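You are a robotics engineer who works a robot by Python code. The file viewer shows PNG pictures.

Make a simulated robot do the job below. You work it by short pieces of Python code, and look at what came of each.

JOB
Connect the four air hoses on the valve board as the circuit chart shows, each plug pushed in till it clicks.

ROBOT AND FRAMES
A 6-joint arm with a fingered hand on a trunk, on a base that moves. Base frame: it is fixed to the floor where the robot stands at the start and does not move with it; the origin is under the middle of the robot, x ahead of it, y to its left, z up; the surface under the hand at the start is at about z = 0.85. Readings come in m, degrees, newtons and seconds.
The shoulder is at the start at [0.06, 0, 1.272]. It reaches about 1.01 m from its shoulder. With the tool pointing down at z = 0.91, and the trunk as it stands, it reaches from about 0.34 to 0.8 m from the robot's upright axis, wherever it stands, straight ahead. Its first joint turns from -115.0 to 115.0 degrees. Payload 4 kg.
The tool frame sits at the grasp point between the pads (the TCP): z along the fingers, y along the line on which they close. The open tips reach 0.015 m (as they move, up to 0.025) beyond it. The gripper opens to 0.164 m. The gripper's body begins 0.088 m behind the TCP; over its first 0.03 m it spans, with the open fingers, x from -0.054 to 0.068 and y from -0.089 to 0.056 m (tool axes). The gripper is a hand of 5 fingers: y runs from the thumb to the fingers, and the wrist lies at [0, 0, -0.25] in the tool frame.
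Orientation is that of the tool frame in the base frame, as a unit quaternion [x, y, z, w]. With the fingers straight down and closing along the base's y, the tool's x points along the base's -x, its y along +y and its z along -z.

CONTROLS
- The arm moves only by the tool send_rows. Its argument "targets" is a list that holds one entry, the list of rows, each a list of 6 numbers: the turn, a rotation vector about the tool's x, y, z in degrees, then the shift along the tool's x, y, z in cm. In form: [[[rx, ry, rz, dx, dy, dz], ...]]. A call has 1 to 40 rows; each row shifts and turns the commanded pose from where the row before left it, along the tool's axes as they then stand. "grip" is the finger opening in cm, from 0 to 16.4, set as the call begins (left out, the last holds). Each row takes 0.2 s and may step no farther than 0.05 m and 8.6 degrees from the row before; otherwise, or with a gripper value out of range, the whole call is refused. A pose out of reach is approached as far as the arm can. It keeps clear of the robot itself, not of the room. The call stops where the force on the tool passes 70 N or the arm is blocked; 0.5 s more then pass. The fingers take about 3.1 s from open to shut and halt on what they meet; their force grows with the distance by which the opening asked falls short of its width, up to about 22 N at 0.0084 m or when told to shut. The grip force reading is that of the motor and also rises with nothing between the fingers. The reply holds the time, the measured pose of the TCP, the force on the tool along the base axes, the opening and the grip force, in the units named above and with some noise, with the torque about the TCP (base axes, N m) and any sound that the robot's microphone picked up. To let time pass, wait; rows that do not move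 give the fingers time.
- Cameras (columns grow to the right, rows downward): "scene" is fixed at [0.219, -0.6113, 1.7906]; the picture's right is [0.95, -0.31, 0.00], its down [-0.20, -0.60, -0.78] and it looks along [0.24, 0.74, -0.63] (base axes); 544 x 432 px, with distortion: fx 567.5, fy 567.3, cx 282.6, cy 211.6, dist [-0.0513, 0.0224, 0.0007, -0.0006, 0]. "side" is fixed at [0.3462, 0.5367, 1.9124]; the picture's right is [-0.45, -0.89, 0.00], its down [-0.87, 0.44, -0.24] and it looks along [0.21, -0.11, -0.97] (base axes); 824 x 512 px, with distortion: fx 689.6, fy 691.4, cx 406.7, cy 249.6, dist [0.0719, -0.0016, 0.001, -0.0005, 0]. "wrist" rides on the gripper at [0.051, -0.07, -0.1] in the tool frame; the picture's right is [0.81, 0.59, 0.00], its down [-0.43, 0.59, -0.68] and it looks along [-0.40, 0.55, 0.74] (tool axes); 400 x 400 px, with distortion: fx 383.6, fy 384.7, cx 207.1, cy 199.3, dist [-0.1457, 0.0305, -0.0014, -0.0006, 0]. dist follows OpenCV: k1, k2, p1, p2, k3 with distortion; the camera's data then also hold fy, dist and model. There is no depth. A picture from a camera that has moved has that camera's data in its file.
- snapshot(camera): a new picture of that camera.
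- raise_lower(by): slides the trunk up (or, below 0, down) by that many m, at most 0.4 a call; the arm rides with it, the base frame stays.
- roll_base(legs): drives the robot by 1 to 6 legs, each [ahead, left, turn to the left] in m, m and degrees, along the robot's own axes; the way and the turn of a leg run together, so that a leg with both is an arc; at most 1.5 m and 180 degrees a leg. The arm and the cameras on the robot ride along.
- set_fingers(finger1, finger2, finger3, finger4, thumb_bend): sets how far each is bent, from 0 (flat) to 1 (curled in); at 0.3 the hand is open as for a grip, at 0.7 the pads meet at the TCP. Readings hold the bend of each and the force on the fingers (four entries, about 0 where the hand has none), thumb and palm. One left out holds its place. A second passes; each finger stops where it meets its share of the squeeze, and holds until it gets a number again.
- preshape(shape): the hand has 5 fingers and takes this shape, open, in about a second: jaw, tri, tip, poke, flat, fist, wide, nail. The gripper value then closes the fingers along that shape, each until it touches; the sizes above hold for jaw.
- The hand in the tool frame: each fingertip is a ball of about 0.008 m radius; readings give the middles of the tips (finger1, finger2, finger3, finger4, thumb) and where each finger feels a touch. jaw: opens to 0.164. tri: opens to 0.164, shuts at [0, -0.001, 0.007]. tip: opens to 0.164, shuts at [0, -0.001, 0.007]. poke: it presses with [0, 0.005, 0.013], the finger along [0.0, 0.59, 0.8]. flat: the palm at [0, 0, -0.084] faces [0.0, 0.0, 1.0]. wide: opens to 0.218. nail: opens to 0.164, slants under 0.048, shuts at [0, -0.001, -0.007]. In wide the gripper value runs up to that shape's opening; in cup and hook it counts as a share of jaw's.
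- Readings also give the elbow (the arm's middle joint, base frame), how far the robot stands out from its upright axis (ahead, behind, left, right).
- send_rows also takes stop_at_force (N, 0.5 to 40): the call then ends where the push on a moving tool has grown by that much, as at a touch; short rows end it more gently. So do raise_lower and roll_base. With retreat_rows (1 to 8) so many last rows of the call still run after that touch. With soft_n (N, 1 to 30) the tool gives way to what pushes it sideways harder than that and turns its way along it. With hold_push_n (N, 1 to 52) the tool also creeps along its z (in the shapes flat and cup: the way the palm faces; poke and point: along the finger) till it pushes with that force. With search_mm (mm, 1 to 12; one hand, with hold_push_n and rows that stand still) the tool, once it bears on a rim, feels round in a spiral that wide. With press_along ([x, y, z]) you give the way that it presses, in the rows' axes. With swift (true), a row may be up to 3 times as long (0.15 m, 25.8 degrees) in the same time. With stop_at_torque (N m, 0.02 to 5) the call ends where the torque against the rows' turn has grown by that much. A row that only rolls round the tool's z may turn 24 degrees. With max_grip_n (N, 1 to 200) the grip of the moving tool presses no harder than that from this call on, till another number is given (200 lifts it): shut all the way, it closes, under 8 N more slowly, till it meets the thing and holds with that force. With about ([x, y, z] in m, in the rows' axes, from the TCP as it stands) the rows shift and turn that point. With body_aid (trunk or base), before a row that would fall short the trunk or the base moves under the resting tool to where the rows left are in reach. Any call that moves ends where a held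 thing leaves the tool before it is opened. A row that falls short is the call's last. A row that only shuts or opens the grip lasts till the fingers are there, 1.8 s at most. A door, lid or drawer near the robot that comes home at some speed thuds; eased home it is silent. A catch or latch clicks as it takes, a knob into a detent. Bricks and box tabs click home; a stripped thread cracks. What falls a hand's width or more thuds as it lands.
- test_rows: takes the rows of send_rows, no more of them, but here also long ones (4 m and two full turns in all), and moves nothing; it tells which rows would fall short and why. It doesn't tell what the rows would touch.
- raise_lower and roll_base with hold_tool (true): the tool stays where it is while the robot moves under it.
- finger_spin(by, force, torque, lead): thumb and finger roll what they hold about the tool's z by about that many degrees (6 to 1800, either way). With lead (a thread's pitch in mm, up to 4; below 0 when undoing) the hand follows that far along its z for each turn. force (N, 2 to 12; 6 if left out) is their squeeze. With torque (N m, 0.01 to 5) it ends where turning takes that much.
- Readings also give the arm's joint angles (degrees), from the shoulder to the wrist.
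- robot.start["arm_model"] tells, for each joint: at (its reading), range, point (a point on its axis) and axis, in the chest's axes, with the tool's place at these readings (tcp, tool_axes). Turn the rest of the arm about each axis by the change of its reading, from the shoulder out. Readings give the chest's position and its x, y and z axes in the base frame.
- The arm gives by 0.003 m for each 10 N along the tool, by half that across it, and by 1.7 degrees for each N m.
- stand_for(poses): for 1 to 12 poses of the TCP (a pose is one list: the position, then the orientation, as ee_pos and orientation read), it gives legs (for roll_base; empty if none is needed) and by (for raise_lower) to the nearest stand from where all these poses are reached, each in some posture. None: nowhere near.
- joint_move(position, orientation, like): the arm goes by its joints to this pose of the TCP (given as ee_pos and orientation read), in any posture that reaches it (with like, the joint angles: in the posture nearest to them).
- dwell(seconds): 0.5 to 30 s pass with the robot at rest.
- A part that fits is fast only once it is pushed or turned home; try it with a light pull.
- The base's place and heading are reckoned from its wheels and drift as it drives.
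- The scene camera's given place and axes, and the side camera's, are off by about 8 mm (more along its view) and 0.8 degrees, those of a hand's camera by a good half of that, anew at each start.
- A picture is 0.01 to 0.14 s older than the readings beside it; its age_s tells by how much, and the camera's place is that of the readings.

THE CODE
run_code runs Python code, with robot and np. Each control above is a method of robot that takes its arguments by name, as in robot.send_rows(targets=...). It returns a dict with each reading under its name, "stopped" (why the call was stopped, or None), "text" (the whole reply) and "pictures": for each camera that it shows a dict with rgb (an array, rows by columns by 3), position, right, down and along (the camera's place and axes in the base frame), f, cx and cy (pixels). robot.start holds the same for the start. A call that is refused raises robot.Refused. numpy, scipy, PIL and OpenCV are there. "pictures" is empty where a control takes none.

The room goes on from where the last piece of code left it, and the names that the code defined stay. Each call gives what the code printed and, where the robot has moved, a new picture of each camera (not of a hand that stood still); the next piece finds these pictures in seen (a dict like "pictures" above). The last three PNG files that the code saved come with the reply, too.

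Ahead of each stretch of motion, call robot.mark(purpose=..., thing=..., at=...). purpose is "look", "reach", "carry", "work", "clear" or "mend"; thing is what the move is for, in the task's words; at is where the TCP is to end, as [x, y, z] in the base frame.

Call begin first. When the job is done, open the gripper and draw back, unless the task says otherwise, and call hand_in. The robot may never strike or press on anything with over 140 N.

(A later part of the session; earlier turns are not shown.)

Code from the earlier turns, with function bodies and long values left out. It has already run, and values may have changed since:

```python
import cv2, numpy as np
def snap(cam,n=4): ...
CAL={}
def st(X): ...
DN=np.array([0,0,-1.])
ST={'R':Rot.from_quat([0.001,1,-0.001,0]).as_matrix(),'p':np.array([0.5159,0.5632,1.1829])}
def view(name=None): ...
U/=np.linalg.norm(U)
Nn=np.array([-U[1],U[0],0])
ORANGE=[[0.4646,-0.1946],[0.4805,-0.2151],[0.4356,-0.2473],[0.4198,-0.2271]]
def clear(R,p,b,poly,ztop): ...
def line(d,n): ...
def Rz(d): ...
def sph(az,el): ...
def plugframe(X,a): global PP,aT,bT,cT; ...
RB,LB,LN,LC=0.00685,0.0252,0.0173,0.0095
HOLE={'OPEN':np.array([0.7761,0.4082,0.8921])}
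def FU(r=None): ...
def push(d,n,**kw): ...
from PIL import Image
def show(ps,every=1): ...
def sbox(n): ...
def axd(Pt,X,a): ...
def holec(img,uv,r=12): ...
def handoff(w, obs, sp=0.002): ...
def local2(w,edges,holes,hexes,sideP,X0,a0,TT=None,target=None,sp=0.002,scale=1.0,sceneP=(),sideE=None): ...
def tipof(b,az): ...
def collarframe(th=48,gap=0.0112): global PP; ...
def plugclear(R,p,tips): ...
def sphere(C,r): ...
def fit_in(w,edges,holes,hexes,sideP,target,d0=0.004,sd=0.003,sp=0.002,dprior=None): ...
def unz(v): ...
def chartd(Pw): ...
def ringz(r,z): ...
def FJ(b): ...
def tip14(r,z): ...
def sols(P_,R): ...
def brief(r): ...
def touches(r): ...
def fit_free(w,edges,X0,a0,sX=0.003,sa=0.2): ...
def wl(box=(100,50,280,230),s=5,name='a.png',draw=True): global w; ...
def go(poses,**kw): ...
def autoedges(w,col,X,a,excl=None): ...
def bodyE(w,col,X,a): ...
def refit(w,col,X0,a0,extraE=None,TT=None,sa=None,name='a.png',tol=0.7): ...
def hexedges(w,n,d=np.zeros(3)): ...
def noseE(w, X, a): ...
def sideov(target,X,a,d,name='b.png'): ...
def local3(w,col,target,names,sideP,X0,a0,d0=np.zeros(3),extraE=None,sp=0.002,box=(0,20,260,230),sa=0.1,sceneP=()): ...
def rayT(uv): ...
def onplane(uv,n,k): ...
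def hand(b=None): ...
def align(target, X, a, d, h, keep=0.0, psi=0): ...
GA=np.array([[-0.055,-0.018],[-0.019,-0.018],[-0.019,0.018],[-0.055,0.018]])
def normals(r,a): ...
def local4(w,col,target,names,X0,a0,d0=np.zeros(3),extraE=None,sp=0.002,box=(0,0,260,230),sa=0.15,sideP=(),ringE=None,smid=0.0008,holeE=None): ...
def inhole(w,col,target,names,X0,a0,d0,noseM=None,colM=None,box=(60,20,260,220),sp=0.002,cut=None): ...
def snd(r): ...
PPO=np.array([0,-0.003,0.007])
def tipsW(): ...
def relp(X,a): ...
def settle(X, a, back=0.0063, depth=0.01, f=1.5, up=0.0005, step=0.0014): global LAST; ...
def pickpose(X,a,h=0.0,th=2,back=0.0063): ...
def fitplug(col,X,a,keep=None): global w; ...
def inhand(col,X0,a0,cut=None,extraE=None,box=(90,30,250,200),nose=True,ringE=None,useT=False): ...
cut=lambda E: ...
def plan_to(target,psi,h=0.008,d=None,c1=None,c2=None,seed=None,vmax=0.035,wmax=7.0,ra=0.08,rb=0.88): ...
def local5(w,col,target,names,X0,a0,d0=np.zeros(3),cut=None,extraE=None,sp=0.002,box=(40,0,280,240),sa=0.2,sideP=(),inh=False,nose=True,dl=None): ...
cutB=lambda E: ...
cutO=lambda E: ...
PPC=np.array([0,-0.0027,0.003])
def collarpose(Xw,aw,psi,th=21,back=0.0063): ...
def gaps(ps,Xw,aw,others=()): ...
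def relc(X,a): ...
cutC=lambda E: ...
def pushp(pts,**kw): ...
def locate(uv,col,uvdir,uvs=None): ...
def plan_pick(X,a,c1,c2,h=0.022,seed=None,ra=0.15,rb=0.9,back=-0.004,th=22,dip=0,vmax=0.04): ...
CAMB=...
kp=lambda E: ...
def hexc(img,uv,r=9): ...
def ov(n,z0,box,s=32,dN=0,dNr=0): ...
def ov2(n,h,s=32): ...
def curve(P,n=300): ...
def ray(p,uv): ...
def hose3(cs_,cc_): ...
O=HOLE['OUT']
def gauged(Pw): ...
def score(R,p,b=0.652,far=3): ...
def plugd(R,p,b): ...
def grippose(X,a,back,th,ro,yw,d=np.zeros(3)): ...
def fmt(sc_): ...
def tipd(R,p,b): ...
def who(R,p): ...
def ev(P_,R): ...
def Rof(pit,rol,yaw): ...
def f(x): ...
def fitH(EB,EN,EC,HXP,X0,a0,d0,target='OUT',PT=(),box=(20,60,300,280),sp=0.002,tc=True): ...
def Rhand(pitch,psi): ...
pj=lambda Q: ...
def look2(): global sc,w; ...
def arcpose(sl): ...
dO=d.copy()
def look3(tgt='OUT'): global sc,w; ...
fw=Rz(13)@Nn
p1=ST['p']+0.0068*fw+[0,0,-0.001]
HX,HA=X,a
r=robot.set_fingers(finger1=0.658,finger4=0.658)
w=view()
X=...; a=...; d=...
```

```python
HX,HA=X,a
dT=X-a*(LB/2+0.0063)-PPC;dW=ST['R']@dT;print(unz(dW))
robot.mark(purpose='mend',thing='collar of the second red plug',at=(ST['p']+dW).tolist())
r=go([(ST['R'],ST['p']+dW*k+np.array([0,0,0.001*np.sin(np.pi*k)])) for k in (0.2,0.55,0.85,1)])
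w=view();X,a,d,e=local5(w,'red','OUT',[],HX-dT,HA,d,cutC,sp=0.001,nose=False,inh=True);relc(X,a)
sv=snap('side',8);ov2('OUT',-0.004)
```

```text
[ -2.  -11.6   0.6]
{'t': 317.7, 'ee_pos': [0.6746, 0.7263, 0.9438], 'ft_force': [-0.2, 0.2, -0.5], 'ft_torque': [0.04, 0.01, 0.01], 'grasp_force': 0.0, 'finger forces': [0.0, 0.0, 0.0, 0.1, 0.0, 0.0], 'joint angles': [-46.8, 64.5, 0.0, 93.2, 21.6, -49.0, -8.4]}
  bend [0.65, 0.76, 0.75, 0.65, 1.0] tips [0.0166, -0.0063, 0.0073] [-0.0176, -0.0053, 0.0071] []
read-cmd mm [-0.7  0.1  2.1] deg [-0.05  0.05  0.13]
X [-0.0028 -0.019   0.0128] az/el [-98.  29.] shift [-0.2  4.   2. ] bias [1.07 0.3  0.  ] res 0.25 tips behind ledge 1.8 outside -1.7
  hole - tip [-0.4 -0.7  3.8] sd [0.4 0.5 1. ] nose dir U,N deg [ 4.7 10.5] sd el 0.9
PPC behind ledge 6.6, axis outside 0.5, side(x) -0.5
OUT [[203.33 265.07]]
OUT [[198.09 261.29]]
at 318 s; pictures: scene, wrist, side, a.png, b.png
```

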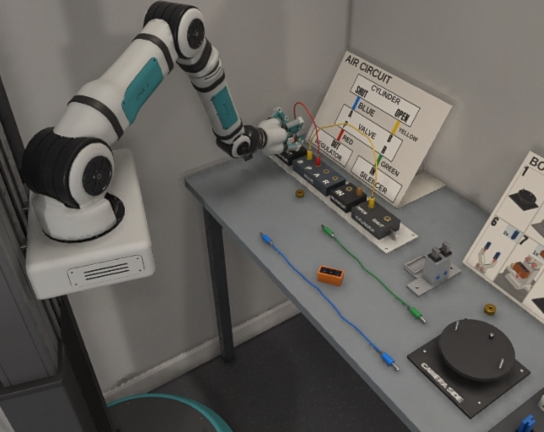

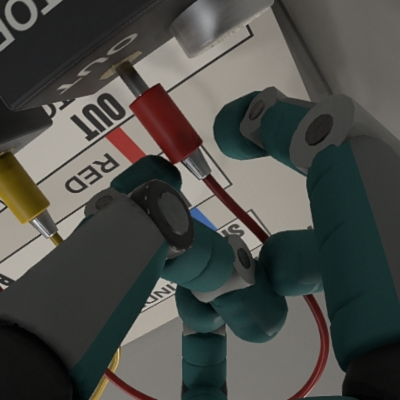

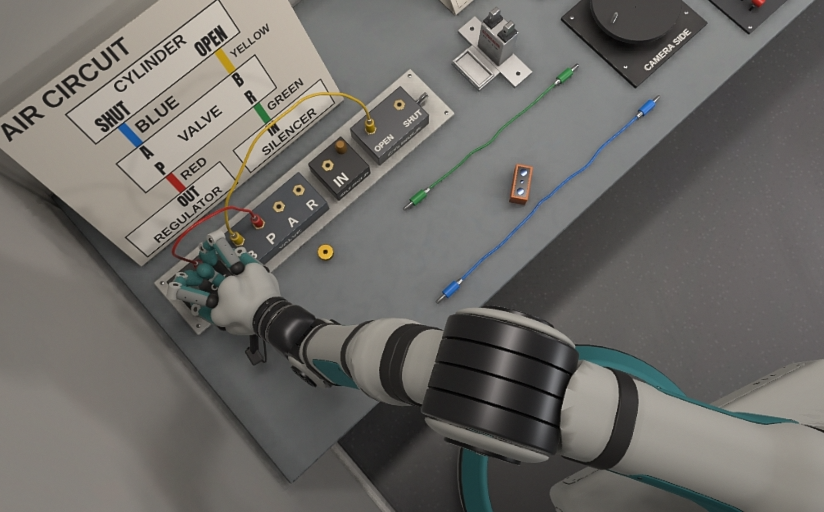

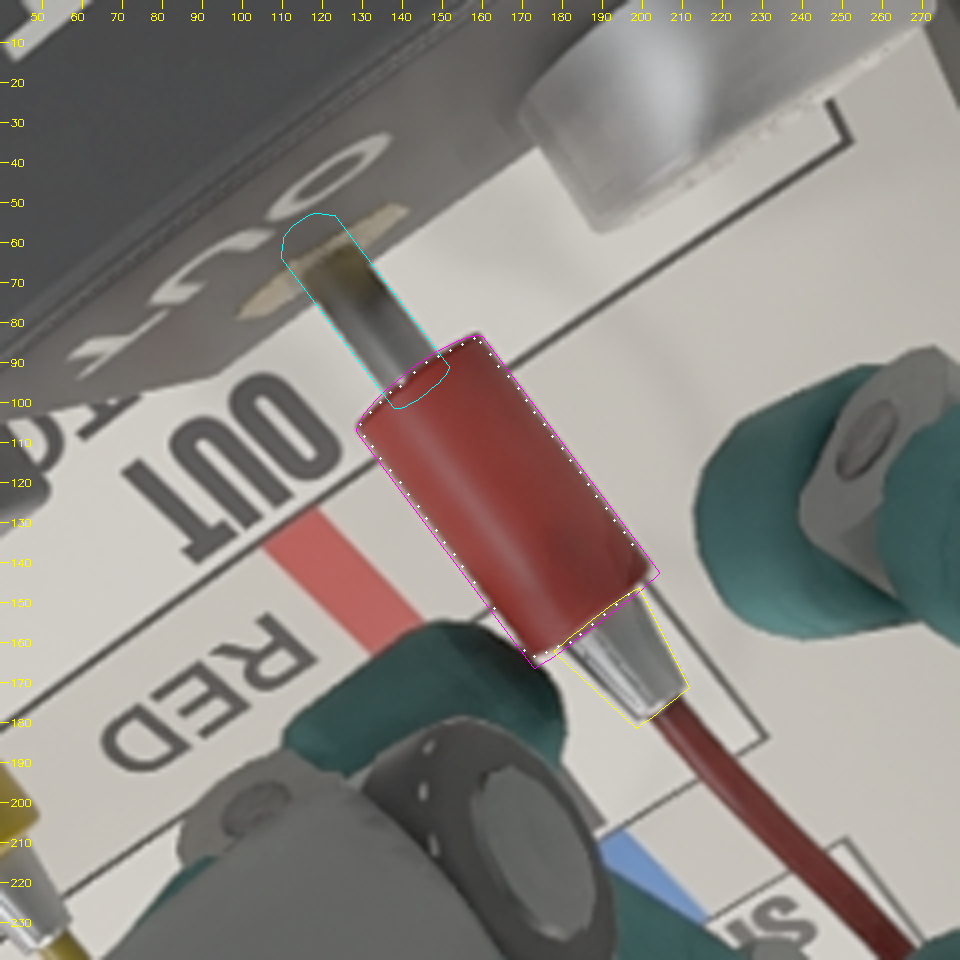

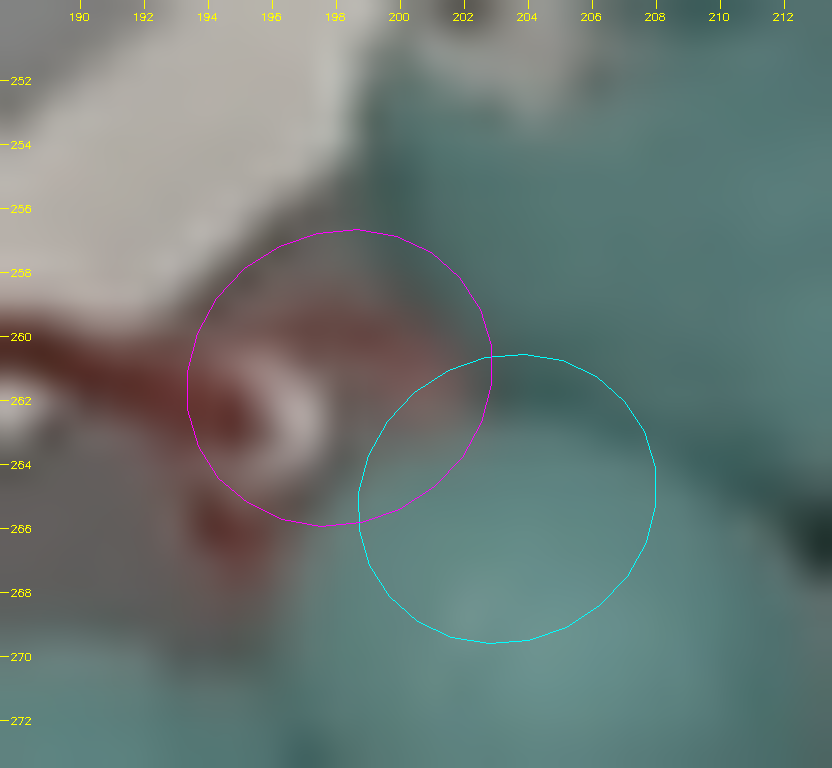

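```python
HX,HA=X,a
r=go(line(np.array([0,0,-0.0003])+0.0007*fw,1))
r=robot.set_fingers(finger1=0.8,finger4=0.8);LAST=r;brief(r);print(FU(r));normals(r,HA)
w=view();X,a,d,e=local5(w,'red','OUT',[],HX,HA,d,cutC,sp=0.001,nose=False,inh=True);relc(X,a)
```

```text
{'t': 318.4, 'ee_pos': [0.6754, 0.7272, 0.9428], 'ft_force': [0.2, 0.7, -0.3], 'ft_torque': [-0.01, -0.01, 0.02], 'grasp_force': 0.1, 'finger forces': [0.1, 0.0, 0.0, 0.0, 0.0, 0.2], 'joint angles': [-46.7, 64.6, 0.0, 93.0, 21.5, -48.9, -8.4]}
  bend [0.65, 0.76, 0.75, 0.65, 1.0] tips [0.0166, -0.0063, 0.0073] [-0.0176, -0.0053, 0.0071] []
read-cmd mm [-0.5  0.6  1.4] deg [-0.05  0.05  0.13]
{'t': 319.7, 'ee_pos': [0.6756, 0.7272, 0.9425], 'ft_force': [-0.4, -0.5, -0.7], 'mean force': [0.31, -0.26, 0.01], 'ft_torque': [-0.03, 0.03, -0.03], 'grasp_force': 3.7, 'finger forces': [3.0, 0.0, 0.0, 3.3, 0.0, 0.0], 'joint angles': [-46.7, 64.6, 0.0, 93.0, 21.5, -48.9, -8.4]}
  bend [0.71, 0.76, 0.75, 0.71, 1.0] tips [0.0086, -0.0037, 0.0022] [-0.0089, -0.0017, 0.002] [('touch', [[0.002, -0.0021, 0.0038], None, None, [-0.0039, -0.0035, 0.0057], None])]
[0.3 0.2 0. ]
  f1 force 3.0 touch-tip (a,b,c) mm [0.2 1.7 6.8]
  f4 force 3.3 touch-tip (a,b,c) mm [ 2.7  2.7 -5.2]
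X [-0.002  -0.0183  0.0128] az/el [-99.8  29. ] shift [-0.4  5.   2.1] bias [0.91 0.3  0.  ] res 0.48 tips behind ledge 6.3 outside 1.8
  hole - tip [-0.4 -0.8  3.5] sd [0.4 0.5 1. ] nose dir U,N deg [ 6.3 10.9] sd el 0.9
PPC behind ledge 5.9, axis outside 1.0, side(x) 0.7
at 320 s; pictures: scene, wrist, side, a.png
```

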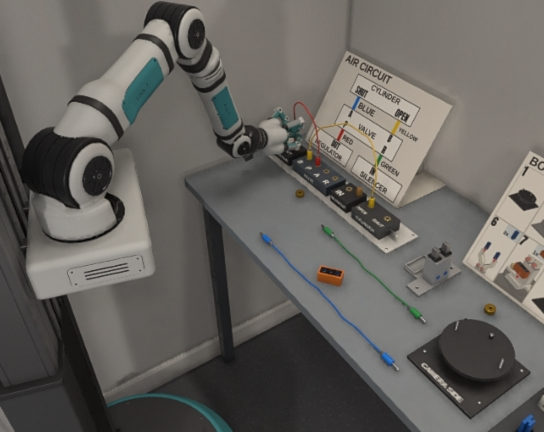

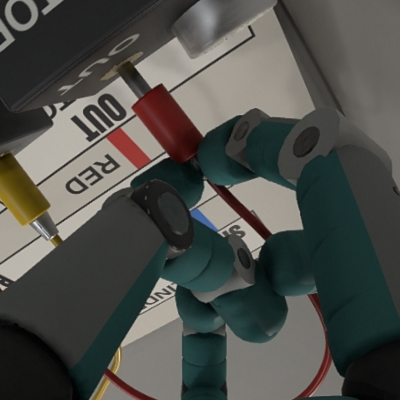

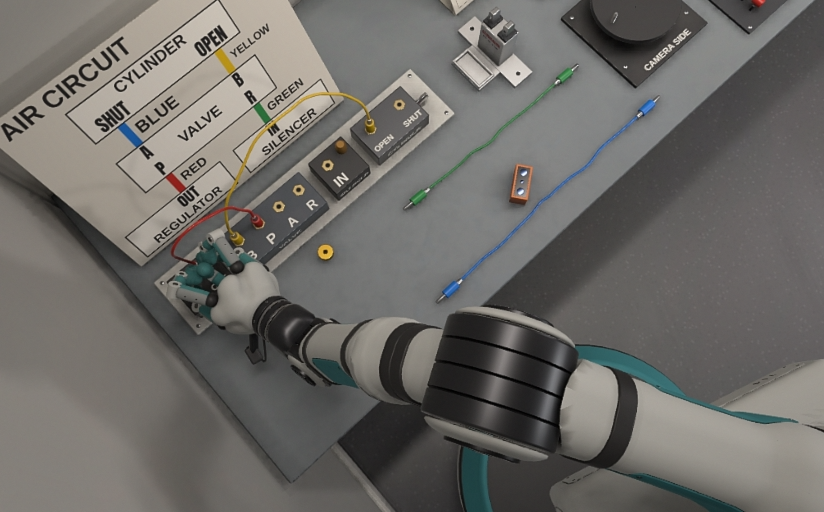

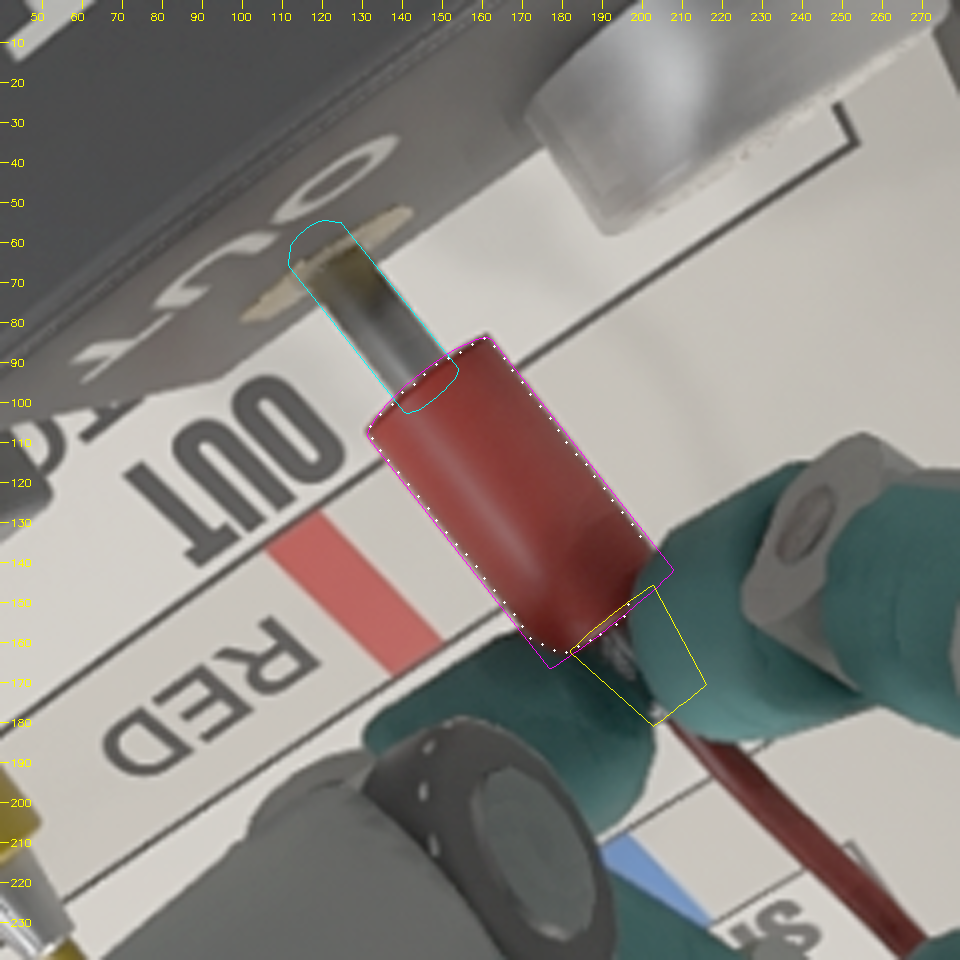

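```python
HX,HA=X,a
print('collar rel hole',unz(ST['p']+ST['R']@(X-a*(LB/2+0.006))-O-dO))
robot.mark(purpose='work',thing='second red plug into OUT',at=(ST['p']+[0,0,-0.008]).tolist())
HA=ST['R'].T@DN
r=pushp([(1.2,1.6,-0.3),(2.8,3.8,-1.0),(4.0,5.5,-2.5),(4.3,5.7,-5),(4.3,5.5,-7.5)])
HX=ST['R'].T@(O+dO+[0,0,LN+LB/2-0.007]-ST['p']);w=view();X,a,d,e=local5(w,'red','OUT',[],HX,HA,dO,cutC,sp=0.001,nose=False,inh=True);relc(X,a)
```

```text
collar rel hole [-4.8 -7.7 44.4]
{'t': 321.2, 'ee_pos': [0.683, 0.7248, 0.9351], 'ft_force': [-1.1, -0.2, 5.2], 'mean force': [-0.09, 0.21, 4.37], 'ft_torque': [0.04, -0.03, 0.03], 'grasp_force': 4.0, 'finger forces': [4.3, 0.0, 0.1, 4.2, 0.0, 0.0], 'joint angles': [-46.0, 65.8, 0.0, 91.6, 20.7, -48.8, -8.1]}
  bend [0.72, 0.76, 0.75, 0.72, 1.0] tips [0.0086, 0.0012, 0.001] [-0.0085, 0.0002, 0.0028] [('touch', [[0.0032, -0.0002, 0.003], None, None, [-0.004, -0.0007, 0.0046], None])]
read-cmd mm [0.6 0.8 1.2] deg [ 0.22 -0.11  0.1 ]
F (U,N,z) [-0.2 -0.   4.4] []
  f1 force 4.3 touch-tip (a,b,c) mm [2.  1.4 5.4]
  f4 force 4.2 touch-tip (a,b,c) mm [ 1.5  1.4 -4.5]
X [ 0.     -0.0154  0.0097] az/el [-92.   19.8] shift [0.1 3.5 1.6] bias [0.92 0.3  0.  ] res 0.4 tips behind ledge 5.1 outside 1.9
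  hole - tip [-0.3  0.1  7.3] sd [0.4 0.5 1. ] nose dir U,N deg [1.8 0.3] sd el 1.5
PPC behind ledge 1.6, axis outside 2.0, side(x) 0.5
at 321 s; pictures: scene, wrist, side, a.png
```

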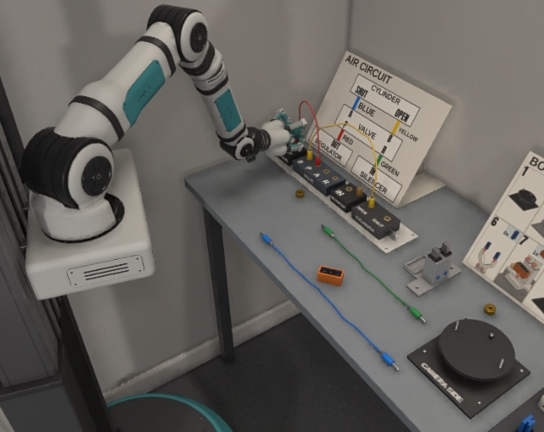

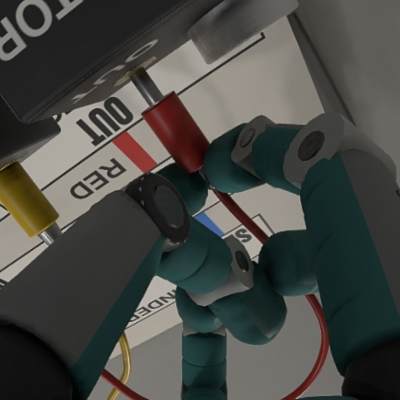

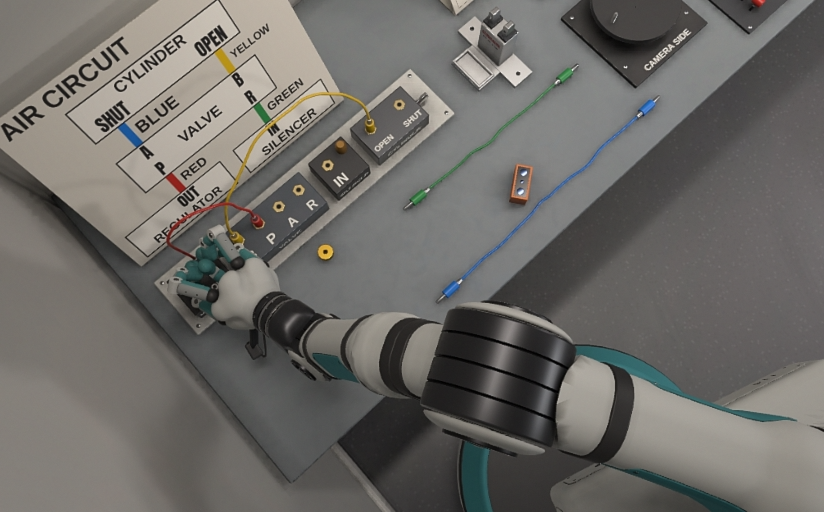

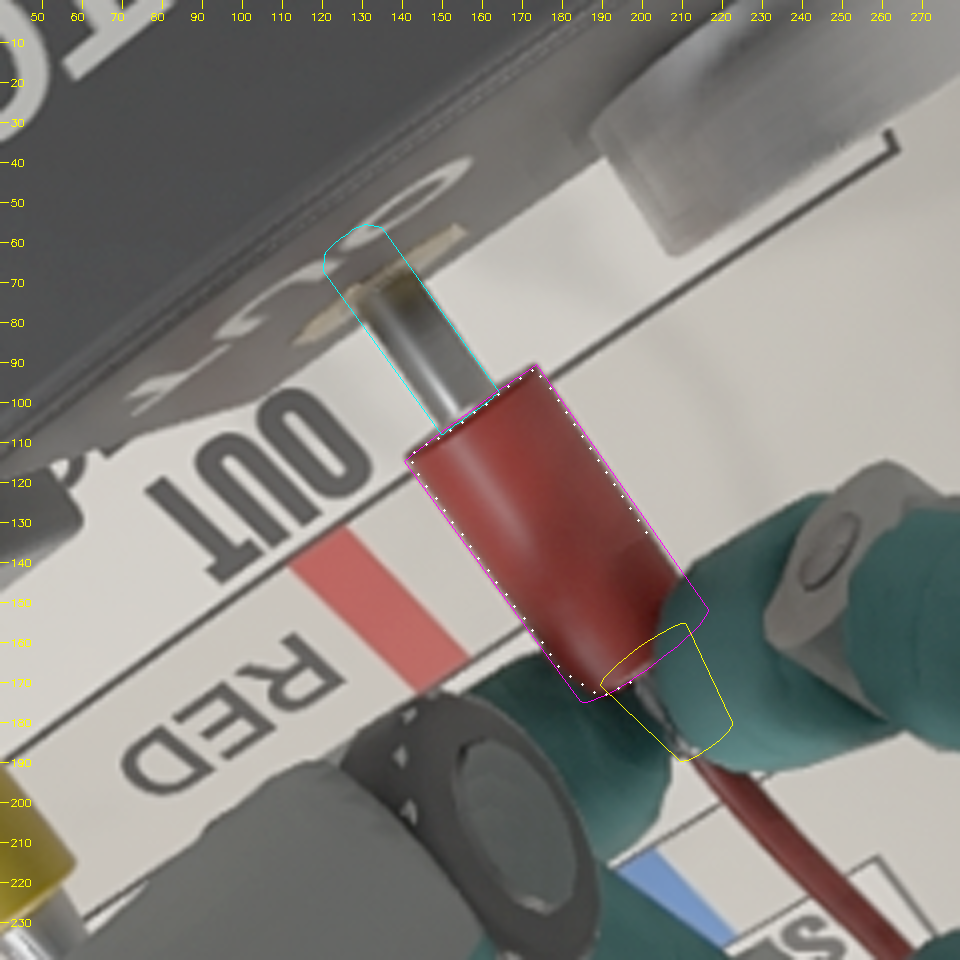

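```python
HX,HA=X,a
for dz in (10,19.5): p_=ST['p']-dO-[0,0,dz*1e-3]-0.0025*fw*dz/19;print(fmt(score(ST['R'],p_,0.7,7)),clear(ST['R'],p_,0.7,GA,0.9032),(p_+CAMB@ST['R'].T)[:,2].min(),np.min(np.linalg.norm((p_+hand(0.7)['f4']@ST['R'].T-HOLE['B'])[:,:2],axis=1)))
r=pushp([(0.1,-0.3,-2.5),(0.2,-0.6,-5),(0.3,-0.9,-7.5),(0.3,-1.2,-10)])
HX=X+np.array([0,0.002,0]);w=view();X,a,d,e=local5(w,'red','OUT',[],HX,HA,dO,cutC,sp=0.001,nose=False,inh=True);relc(X,a)
```

```text
{'g': 5.0, 'blk': 10.9, 'hose': 28.9, 'wall': 75.4, 'chart': 88.5} {'f1': 4.0, 'f2': 45.9, 'f3': 58.0, 'f4': 25.2, 'th': 33.3} 0.8730492712075149 0.026617003600816366
{'g': -1.6, 'blk': 2.4, 'hose': 29.6, 'wall': 75.7, 'chart': 84.8} {'f1': -5.4, 'f2': 37.5, 'f3': 51.4, 'f4': 23.1, 'th': 29.7} 0.8635492712075149 0.027262666521690244
{'t': 322.7, 'ee_pos': [0.6816, 0.7241, 0.9282], 'ft_force': [-1.6, -0.7, 8.1], 'mean force': [-1.2, -0.73, 7.64], 'ft_torque': [0.01, -0.03, 0.0], 'grasp_force': 5.8, 'finger forces': [5.3, 0.0, 0.1, 5.7, 0.1, 0.1], 'joint angles': [-46.1, 67.1, 0.0, 90.8, 20.7, -49.3, -8.0]}
  bend [0.72, 0.76, 0.75, 0.72, 1.0] tips [0.009, 0.0029, 0.0003] [-0.0084, 0.0027, 0.001] [('touch', [[0.0038, 0.0018, 0.0035], None, None, [-0.0032, 0.0013, 0.004], None])]
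read-cmd mm [0.3 0.8 4.3] deg [ 0.14 -0.25  0.12]
F (U,N,z) [ 0.4 -1.4  7.6] []
  f1 force 5.3 touch-tip (a,b,c) mm [2.3 2.6 5.2]
  f4 force 5.7 touch-tip (a,b,c) mm [ 2.2  2.4 -5.2]
X [-0.0004 -0.0125  0.0095] az/el [-91.8  18.6] shift [0.4 3.  1.6] bias [0.92 0.3  0.  ] res 0.39 tips behind ledge 4.8 outside 3.5
  hole - tip [-0.6  0.4 14.6] sd [0.4 0.6 1. ] nose dir U,N deg [ 1.9 -0.8] sd el 1.4
PPC behind ledge -1.2, axis outside 3.0, side(x) -0.1
at 323 s; pictures: scene, wrist, side, a.png
```

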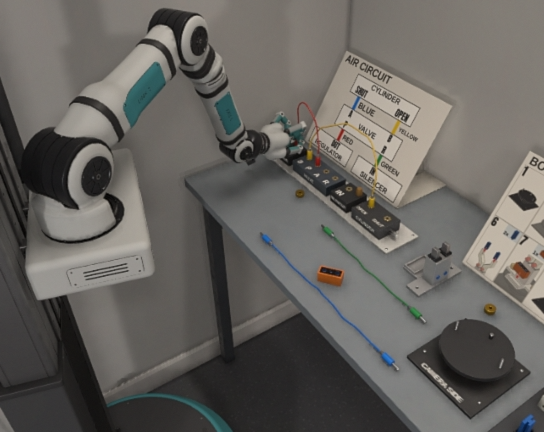

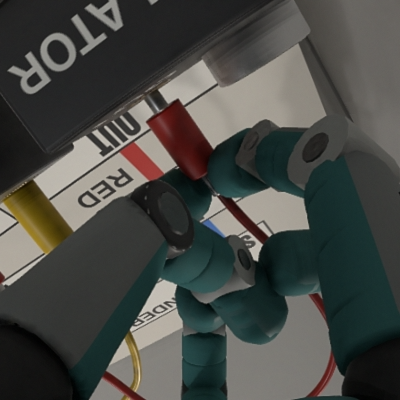

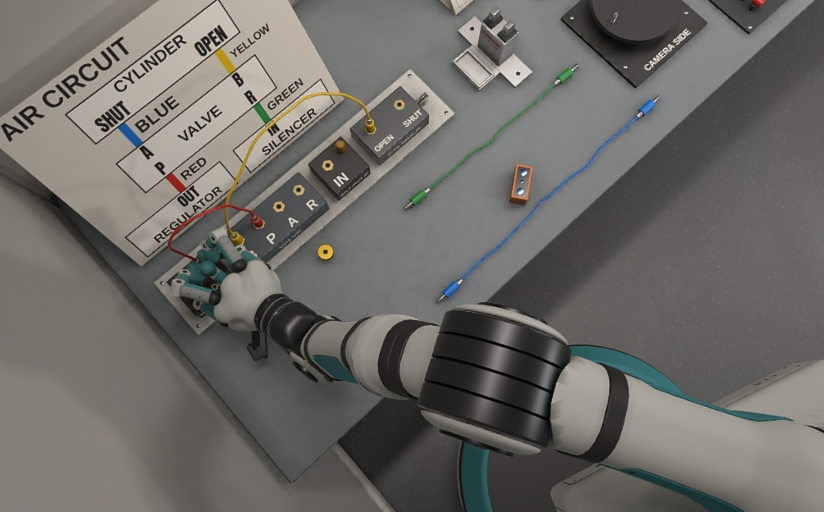

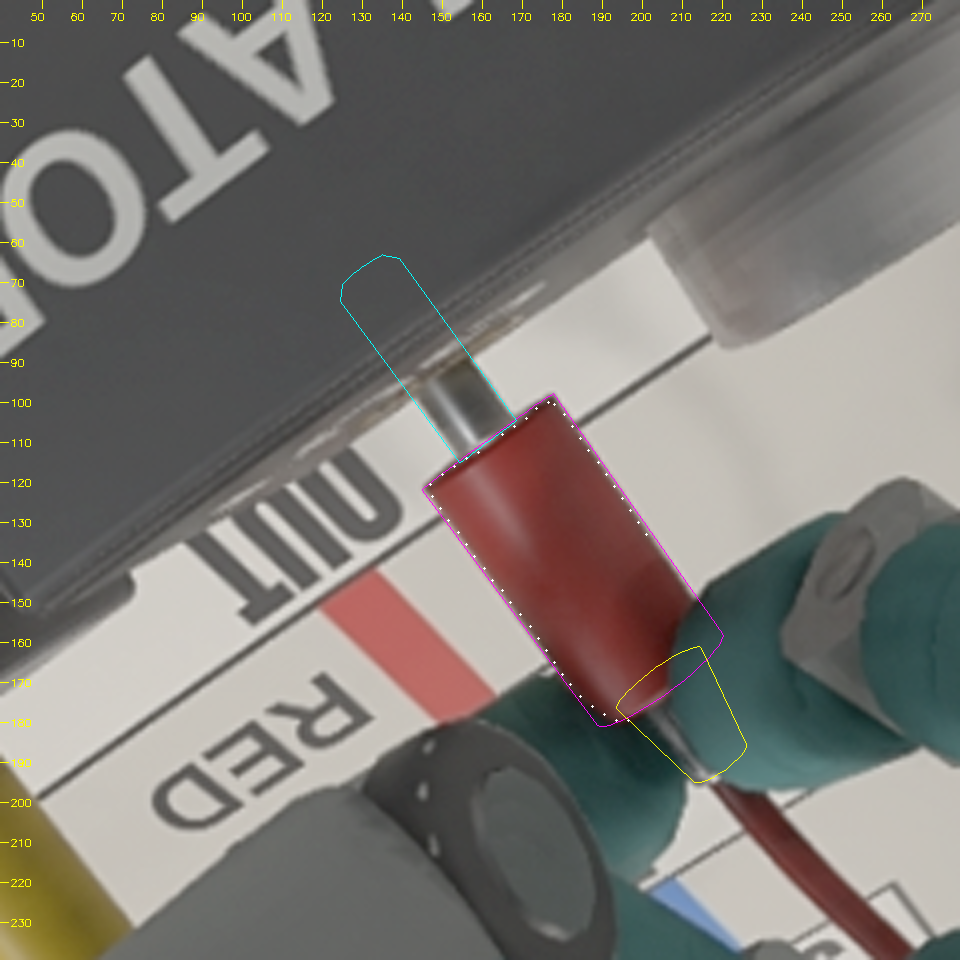

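```python
HX,HA=X,a
r=pushp([(0.1,0,-2.5),(0.2,0,-5),(0.3,-0.1,-7.5),(0.3,-0.3,-9.7),(0.3,-0.4,-11.5)])
wl(box=(90,40,270,220),s=5,draw=False)
```

```text
{'t': 324.3, 'ee_pos': [0.6798, 0.7238, 0.9189], 'ft_force': [-1.6, -1.6, 12.3], 'mean force': [-2.93, -0.95, 13.48], 'ft_torque': [0.02, -0.05, -0.01], 'grasp_force': 6.8, 'finger forces': [6.8, 0.0, 0.0, 7.4, 0.0, 0.0], 'joint angles': [-46.1, 68.6, 0.0, 89.8, 20.5, -50.1, -7.7]}
  bend [0.73, 0.76, 0.75, 0.73, 1.0] tips [0.0092, 0.0078, -0.0007] [-0.0086, 0.0085, -0.0008] [('touch', [[0.0044, 0.0058, 0.0025], None, None, [-0.0056, 0.0045, 0.0015], None])]
read-cmd mm [-1.2  0.9  6.5] deg [ 0.27 -0.4   0.27]
F (U,N,z) [ 0.1 -3.1 13.5] []
  f1 force 6.8 touch-tip (a,b,c) mm [3.1 2.3 4.7]
  f4 force 7.4 touch-tip (a,b,c) mm [ 4.4  0.9 -3.1]
at 324 s; pictures: scene, wrist, side, a.png
```

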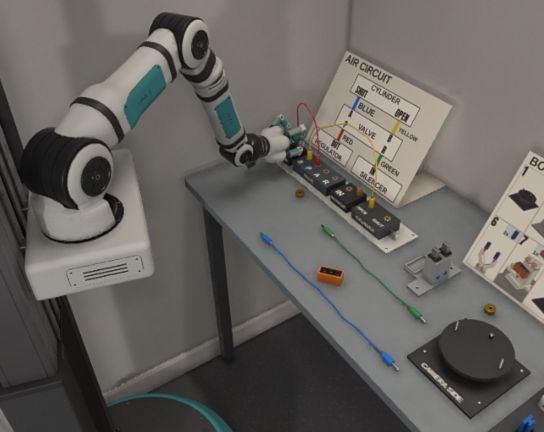

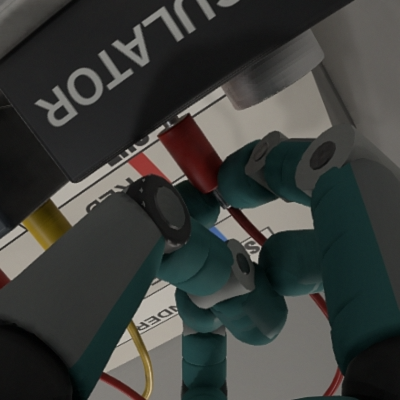

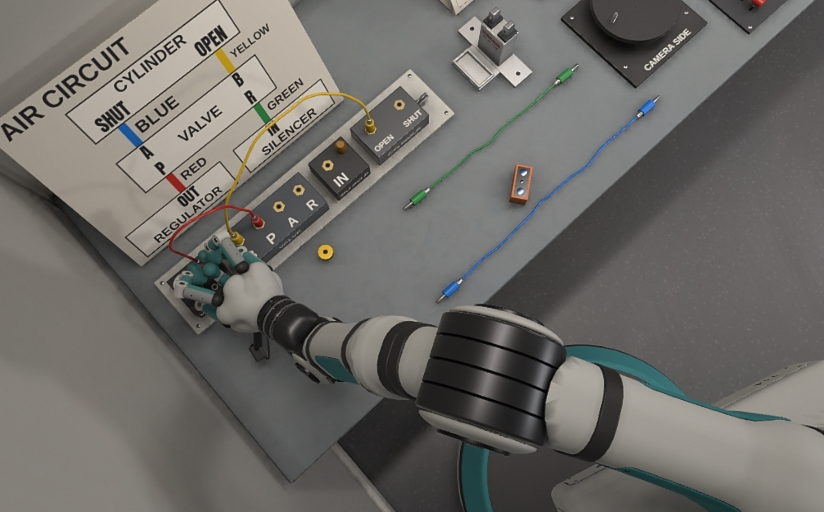

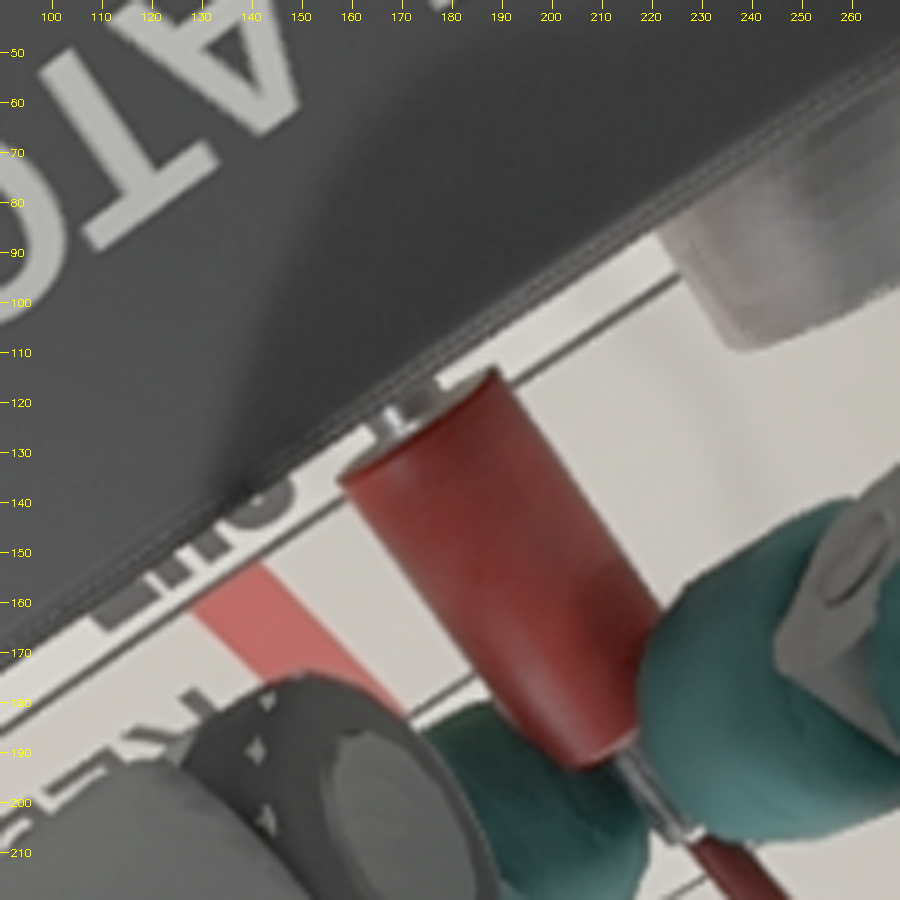

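```python
r=pushp([(0.25,-1.0,-0.2),(0.5,-2.0,-0.6),(0.6,-2.6,-2.0),(0.7,-3.0,-3.8)])
wl(box=(90,40,270,220),s=5,draw=False)
```

```text
{'t': 325.7, 'ee_pos': [0.6804, 0.7219, 0.9155], 'ft_force': [-0.1, 0.2, 9.1], 'mean force': [-0.73, 0.28, 9.72], 'ft_torque': [0.0, -0.06, -0.05], 'grasp_force': 4.9, 'finger forces': [5.3, 0.1, 0.0, 5.3, 0.1, 0.0], 'joint angles': [-46.1, 68.9, 0.0, 89.9, 20.3, -50.4, -7.5]}
  bend [0.73, 0.76, 0.75, 0.73, 1.0] tips [0.0096, 0.0079, -0.0002] [-0.0086, 0.0085, -0.0008] [('touch', [[0.005, 0.0064, 0.003], None, None, [-0.0049, 0.0059, 0.003], None]), ('heard', 'snap')]
read-cmd mm [2.1 0.5 6.9] deg [ 0.19 -0.35  0.24]
F (U,N,z) [-0.5 -0.6  9.7] ['heard: snap']
  f1 force 5.3 touch-tip (a,b,c) mm [2.6 2.5 4.6]
  f4 force 5.3 touch-tip (a,b,c) mm [ 3.6  2.8 -3.8]
at 326 s; pictures: scene, wrist, side, a.png
```

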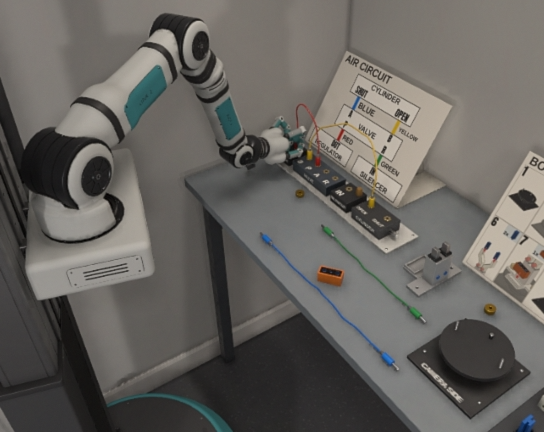

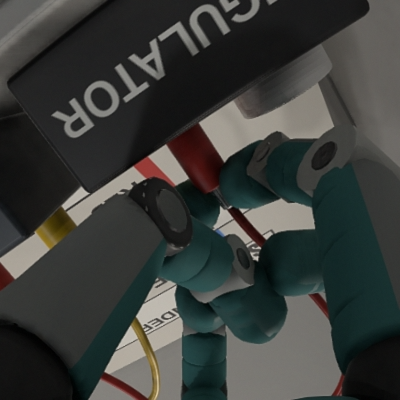

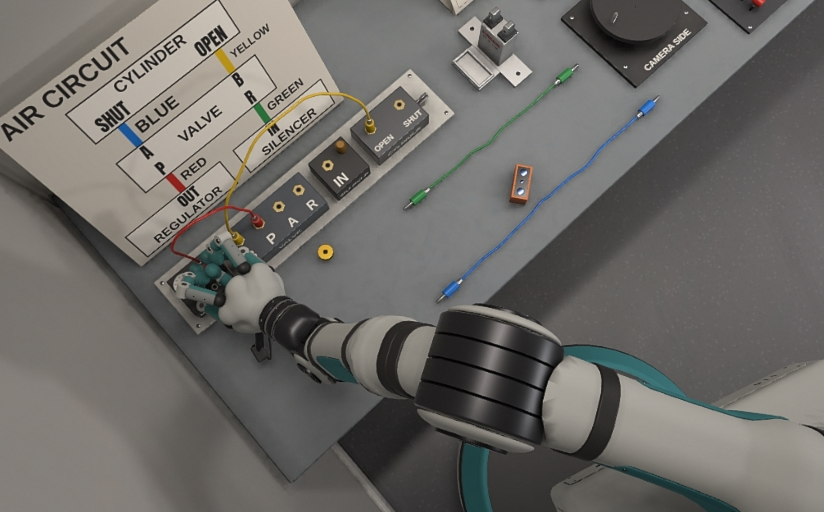

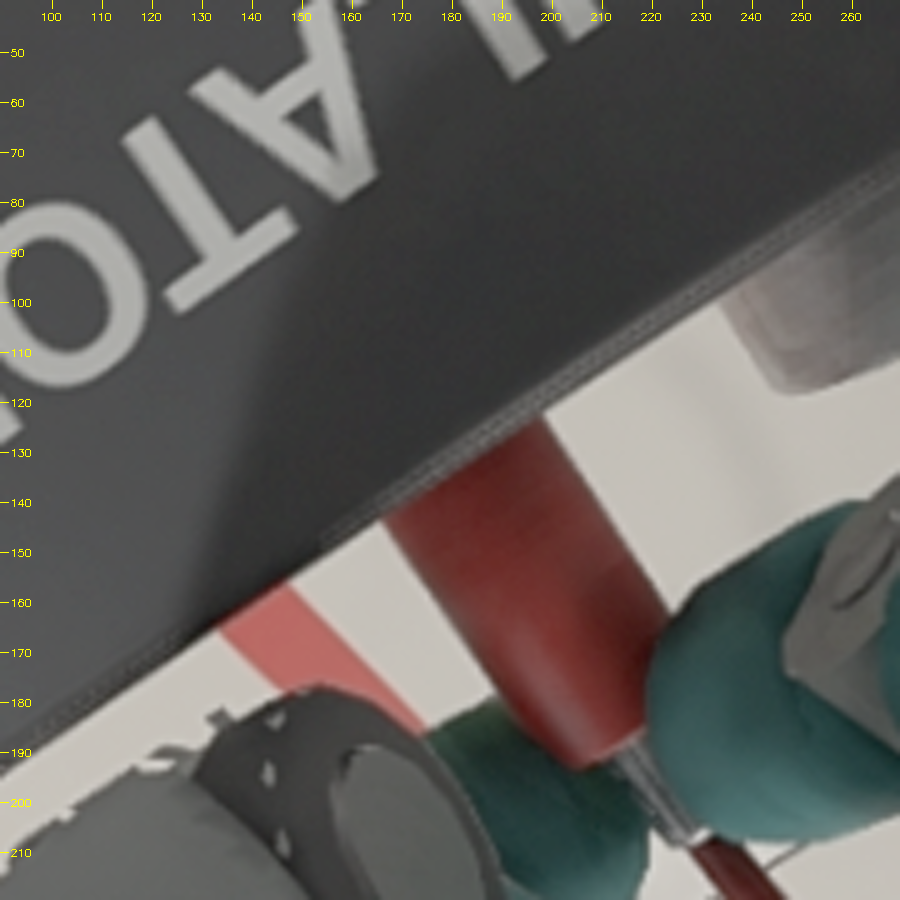

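```python
robot.mark(purpose='work',thing='light pull on the red plug in OUT',at=(ST['p']+[0,0,0.019]).tolist())
r=pushp([(-0.2,0.6,3),(-0.5,1.8,8),(-0.8,3.0,13),(-1,3.8,17),(-1,4.0,19)])
wl(box=(90,40,270,220),s=5,draw=False)
```

```text
{'t': 327.2, 'ee_pos': [0.6807, 0.7226, 0.9284], 'ft_force': [-2.4, 1.0, -0.6], 'mean force': [-1.52, 0.32, -0.51], 'ft_torque': [-0.02, -0.02, -0.02], 'grasp_force': 1.1, 'finger forces': [1.9, 0.1, 0.1, 0.7, 0.0, 0.1], 'joint angles': [-46.0, 66.7, 0.0, 91.2, 20.4, -49.1, -7.9]}
  bend [0.71, 0.76, 0.75, 0.72, 1.0] tips [0.0097, 0.0009, 0.0018] [-0.0093, 0.0013, 0.0026] [('touch', [[0.0041, 0.001, 0.0046], None, None, [-0.0018, 0.0013, 0.0035], None])]
read-cmd mm [-1.2 -0.9  0.8] deg [-0.05  0.05  0.13]
F (U,N,z) [-0.7 -1.4 -0.5] []
  f1 force 1.9 touch-tip (a,b,c) mm [1.  2.6 5.6]
  f4 force 0.7 touch-tip (a,b,c) mm [ 0.1  0.9 -7.5]
at 327 s; pictures: scene, wrist, side, a.png
```

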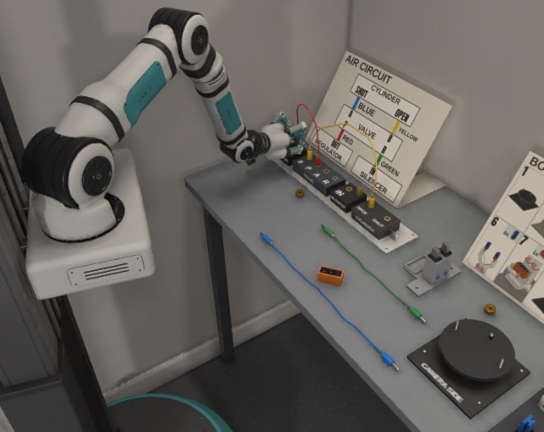

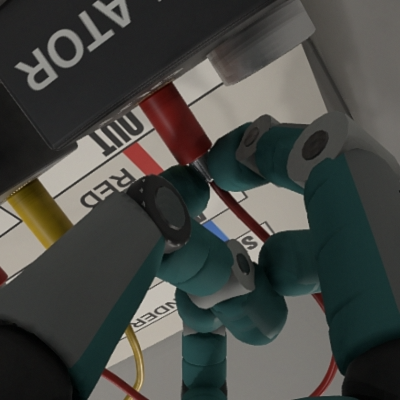

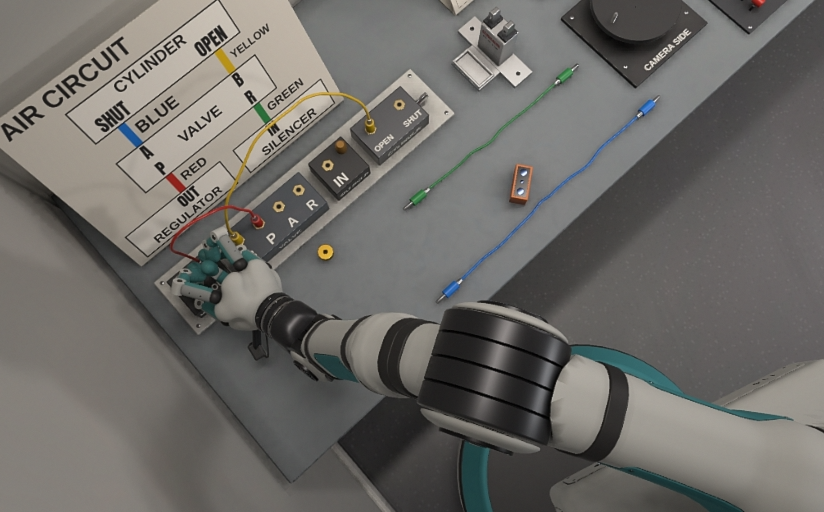

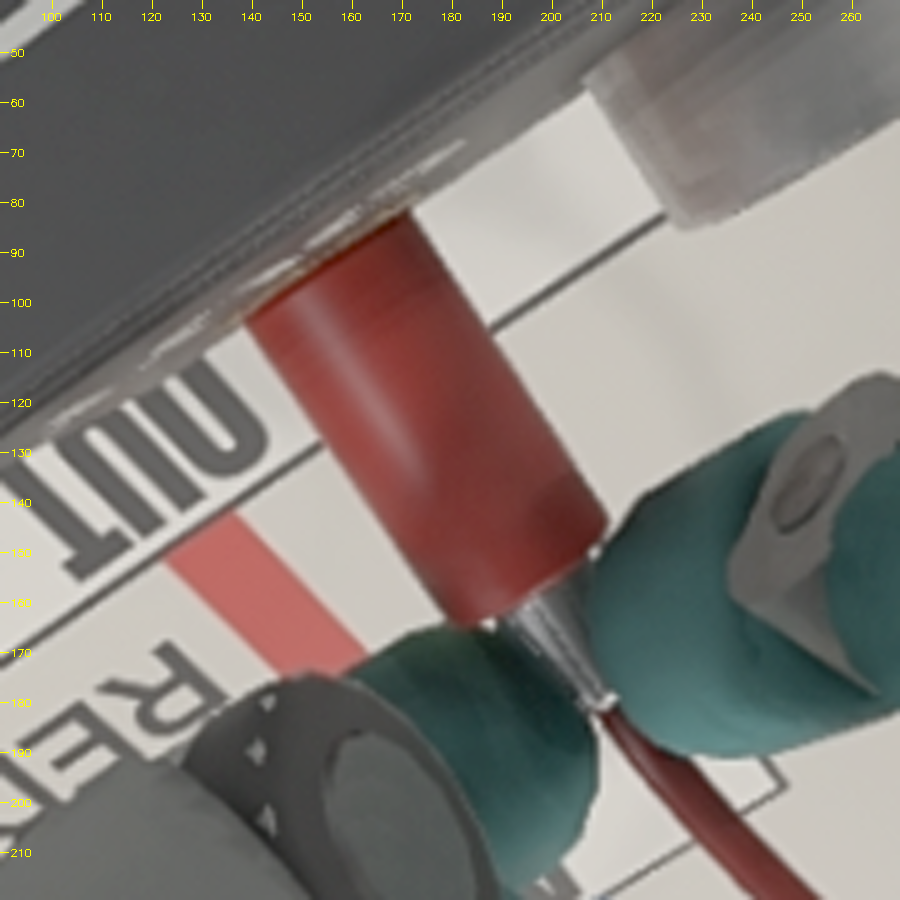

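```python
sv=snap('side',8)
XB,aB=locate((648,107),'blue',np.array([1,-1.]));print(XB,CAL['X']['bluR'],st(CAL['X']['bluR']),st(ORANGE) if np.array(ORANGE).shape[-1]==3 else ORANGE)
bk=-fw;plugframe(PPO,sph(np.radians(-90),np.radians(22)))
ps=plan_pick(XB,aB,bk*0.07+[0,0,0.012],bk*0.15+0.08*U+[0,0,0.10],ra=0.12,rb=0.9)
Image.fromarray(sv['rgb']).resize((1648,1024),Image.BICUBIC).save('a.png')
```

```text
[647.3 106.4] [ 8.7 16.2] s,t [ 0.6944 -0.2645] dir U,N [1. 0.]
[ 0.6249 -0.0158  0.857 ] [ 0.6243 -0.0146  0.8593] [[ 0.693  -0.2647]] [[0.4646, -0.1946], [0.4805, -0.2151], [0.4356, -0.2473], [0.4198, -0.2271]]
[[16, 51, 104, 124, -23, 109], [16, 51, 104, -56, 23, -71]]
q0 [-46.  67.  90.  21. -49.  -8.] q1 [ 16.  51. 104. -56.  23. -71.] turn 121.0 direct 114.0
0 [ 0.004 -0.008] 0.925 a [ 0.    0.02 -1.  ] z [-0.21  0.91 -0.36] 0.028 [-46.  65.  93.  21. -49.  -8.]
1 [ 0.017 -0.03 ] 0.933 a [ 0.02 -0.02 -1.  ] z [-0.2   0.9  -0.39] 0.039 [-46.  62.  99.  21. -49.  -8.]
2 [ 0.038 -0.05 ] 0.942 a [ 0.12 -0.07 -0.99] z [-0.22  0.86 -0.46] 0.053 [-44.  56. 106.  17. -45. -12.]
3 [ 0.062 -0.068] 0.95 a [ 0.22 -0.11 -0.97] z [-0.23  0.82 -0.53] 0.067 [-41.  51. 111.  12. -41. -15.]
4 [ 0.091 -0.084] 0.957 a [ 0.32 -0.14 -0.94] z [-0.23  0.77 -0.59] 0.08 [-38.  47. 116.   7. -36. -19.]
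5 [ 0.122 -0.099] 0.963 a [ 0.42 -0.16 -0.9 ] z [-0.22  0.73 -0.65] 0.093 [-35.  43. 119.   2. -32. -23.]
6 [ 0.157 -0.114] 0.968 a [ 0.51 -0.16 -0.84] z [-0.2   0.68 -0.7 ] 0.103 [-31.  39. 122.  -3. -27. -28.]
7 [ 0.194 -0.129] 0.971 a [ 0.6  -0.16 -0.78] z [-0.18  0.64 -0.75] 0.107 [-27.  36. 125.  -8. -22. -32.]
8 [ 0.232 -0.142] 0.974 a [ 0.68 -0.16 -0.71] z [-0.14  0.59 -0.79] 0.109 [-23.  33. 127. -13. -18. -36.]
9 [ 0.27  -0.155] 0.975 a [ 0.75 -0.15 -0.64] z [-0.1   0.55 -0.83] 0.111 [-20.  31. 128. -17. -13. -39.]
10 [ 0.308 -0.167] 0.975 a [ 0.81 -0.14 -0.57] z [-0.06  0.5  -0.86] 0.111 [-16.  30. 128. -22.  -9. -43.]
11 [ 0.346 -0.178] 0.974 a [ 0.86 -0.12 -0.49] z [-0.01  0.46 -0.89] 0.111 [-12.  29. 128. -26.  -5. -47.]
12 [ 0.384 -0.19 ] 0.972 a [ 0.9  -0.11 -0.42] z [ 0.04  0.41 -0.91] 0.109 [ -9.  29. 128. -31.  -1. -49.]
13 [ 0.422 -0.2  ] 0.969 a [ 0.93 -0.09 -0.34] z [ 0.1   0.36 -0.93] 0.107 [ -5.  29. 127. -34.   2. -53.]
14 [ 0.46 -0.21] 0.965 a [ 0.96 -0.07 -0.27] z [ 0.15  0.31 -0.94] 0.104 [ -2.  30. 125. -38.   6. -56.]
15 [ 0.499 -0.22 ] 0.96 a [ 0.98 -0.05 -0.21] z [ 0.2   0.26 -0.94] 0.099 [  1.  32. 123. -42.   9. -59.]
16 [ 0.537 -0.23 ] 0.954 a [ 0.99 -0.03 -0.15] z [ 0.25  0.21 -0.95] 0.094 [  4.  34. 121. -45.  13. -62.]
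17 [ 0.574 -0.239] 0.946 a [ 1.   -0.01 -0.09] z [ 0.29  0.15 -0.94] 0.087 [  7.  36. 118. -49.  16. -65.]
18 [ 0.612 -0.248] 0.935 a [ 1.    0.02 -0.04] z [ 0.33  0.1  -0.94] 0.077 [ 10.  39. 115. -52.  19. -68.]
19 [ 0.647 -0.256] 0.921 a [1.   0.05 0.  ] z [ 0.37  0.05 -0.93] 0.064 [ 12.  43. 111. -55.  22. -70.]
20 [ 0.672 -0.262] 0.905 a [1.   0.03 0.01] z [ 0.38  0.02 -0.92] 0.048 [ 15.  46. 107. -56.  23. -71.]
21 [ 0.684 -0.264] 0.89 a [1. 0. 0.] z [ 0.38  0.01 -0.93] 0.033 [ 16.  49. 105. -56.  23. -71.]
22 [ 0.686 -0.264] 0.88 a [1. 0. 0.] z [ 0.37  0.   -0.93] 0.024 [ 16.  51. 104. -56.  23. -71.]
cam [[-0.02, -0.14, 0.9], [0.06, -0.2, 0.95], [0.18, -0.25, 0.99], [0.31, -0.28, 1.02], [0.43, -0.3, 1.05], [0.53, -0.31, 1.06], [0.64, -0.31, 1.05], [0.7, -0.31, 1.01]]
min s [-0.035, 0.015, 0.097, 0.2, 0.31, 0.423, 0.528, 0.597]
at 327 s; pictures: a.png
```

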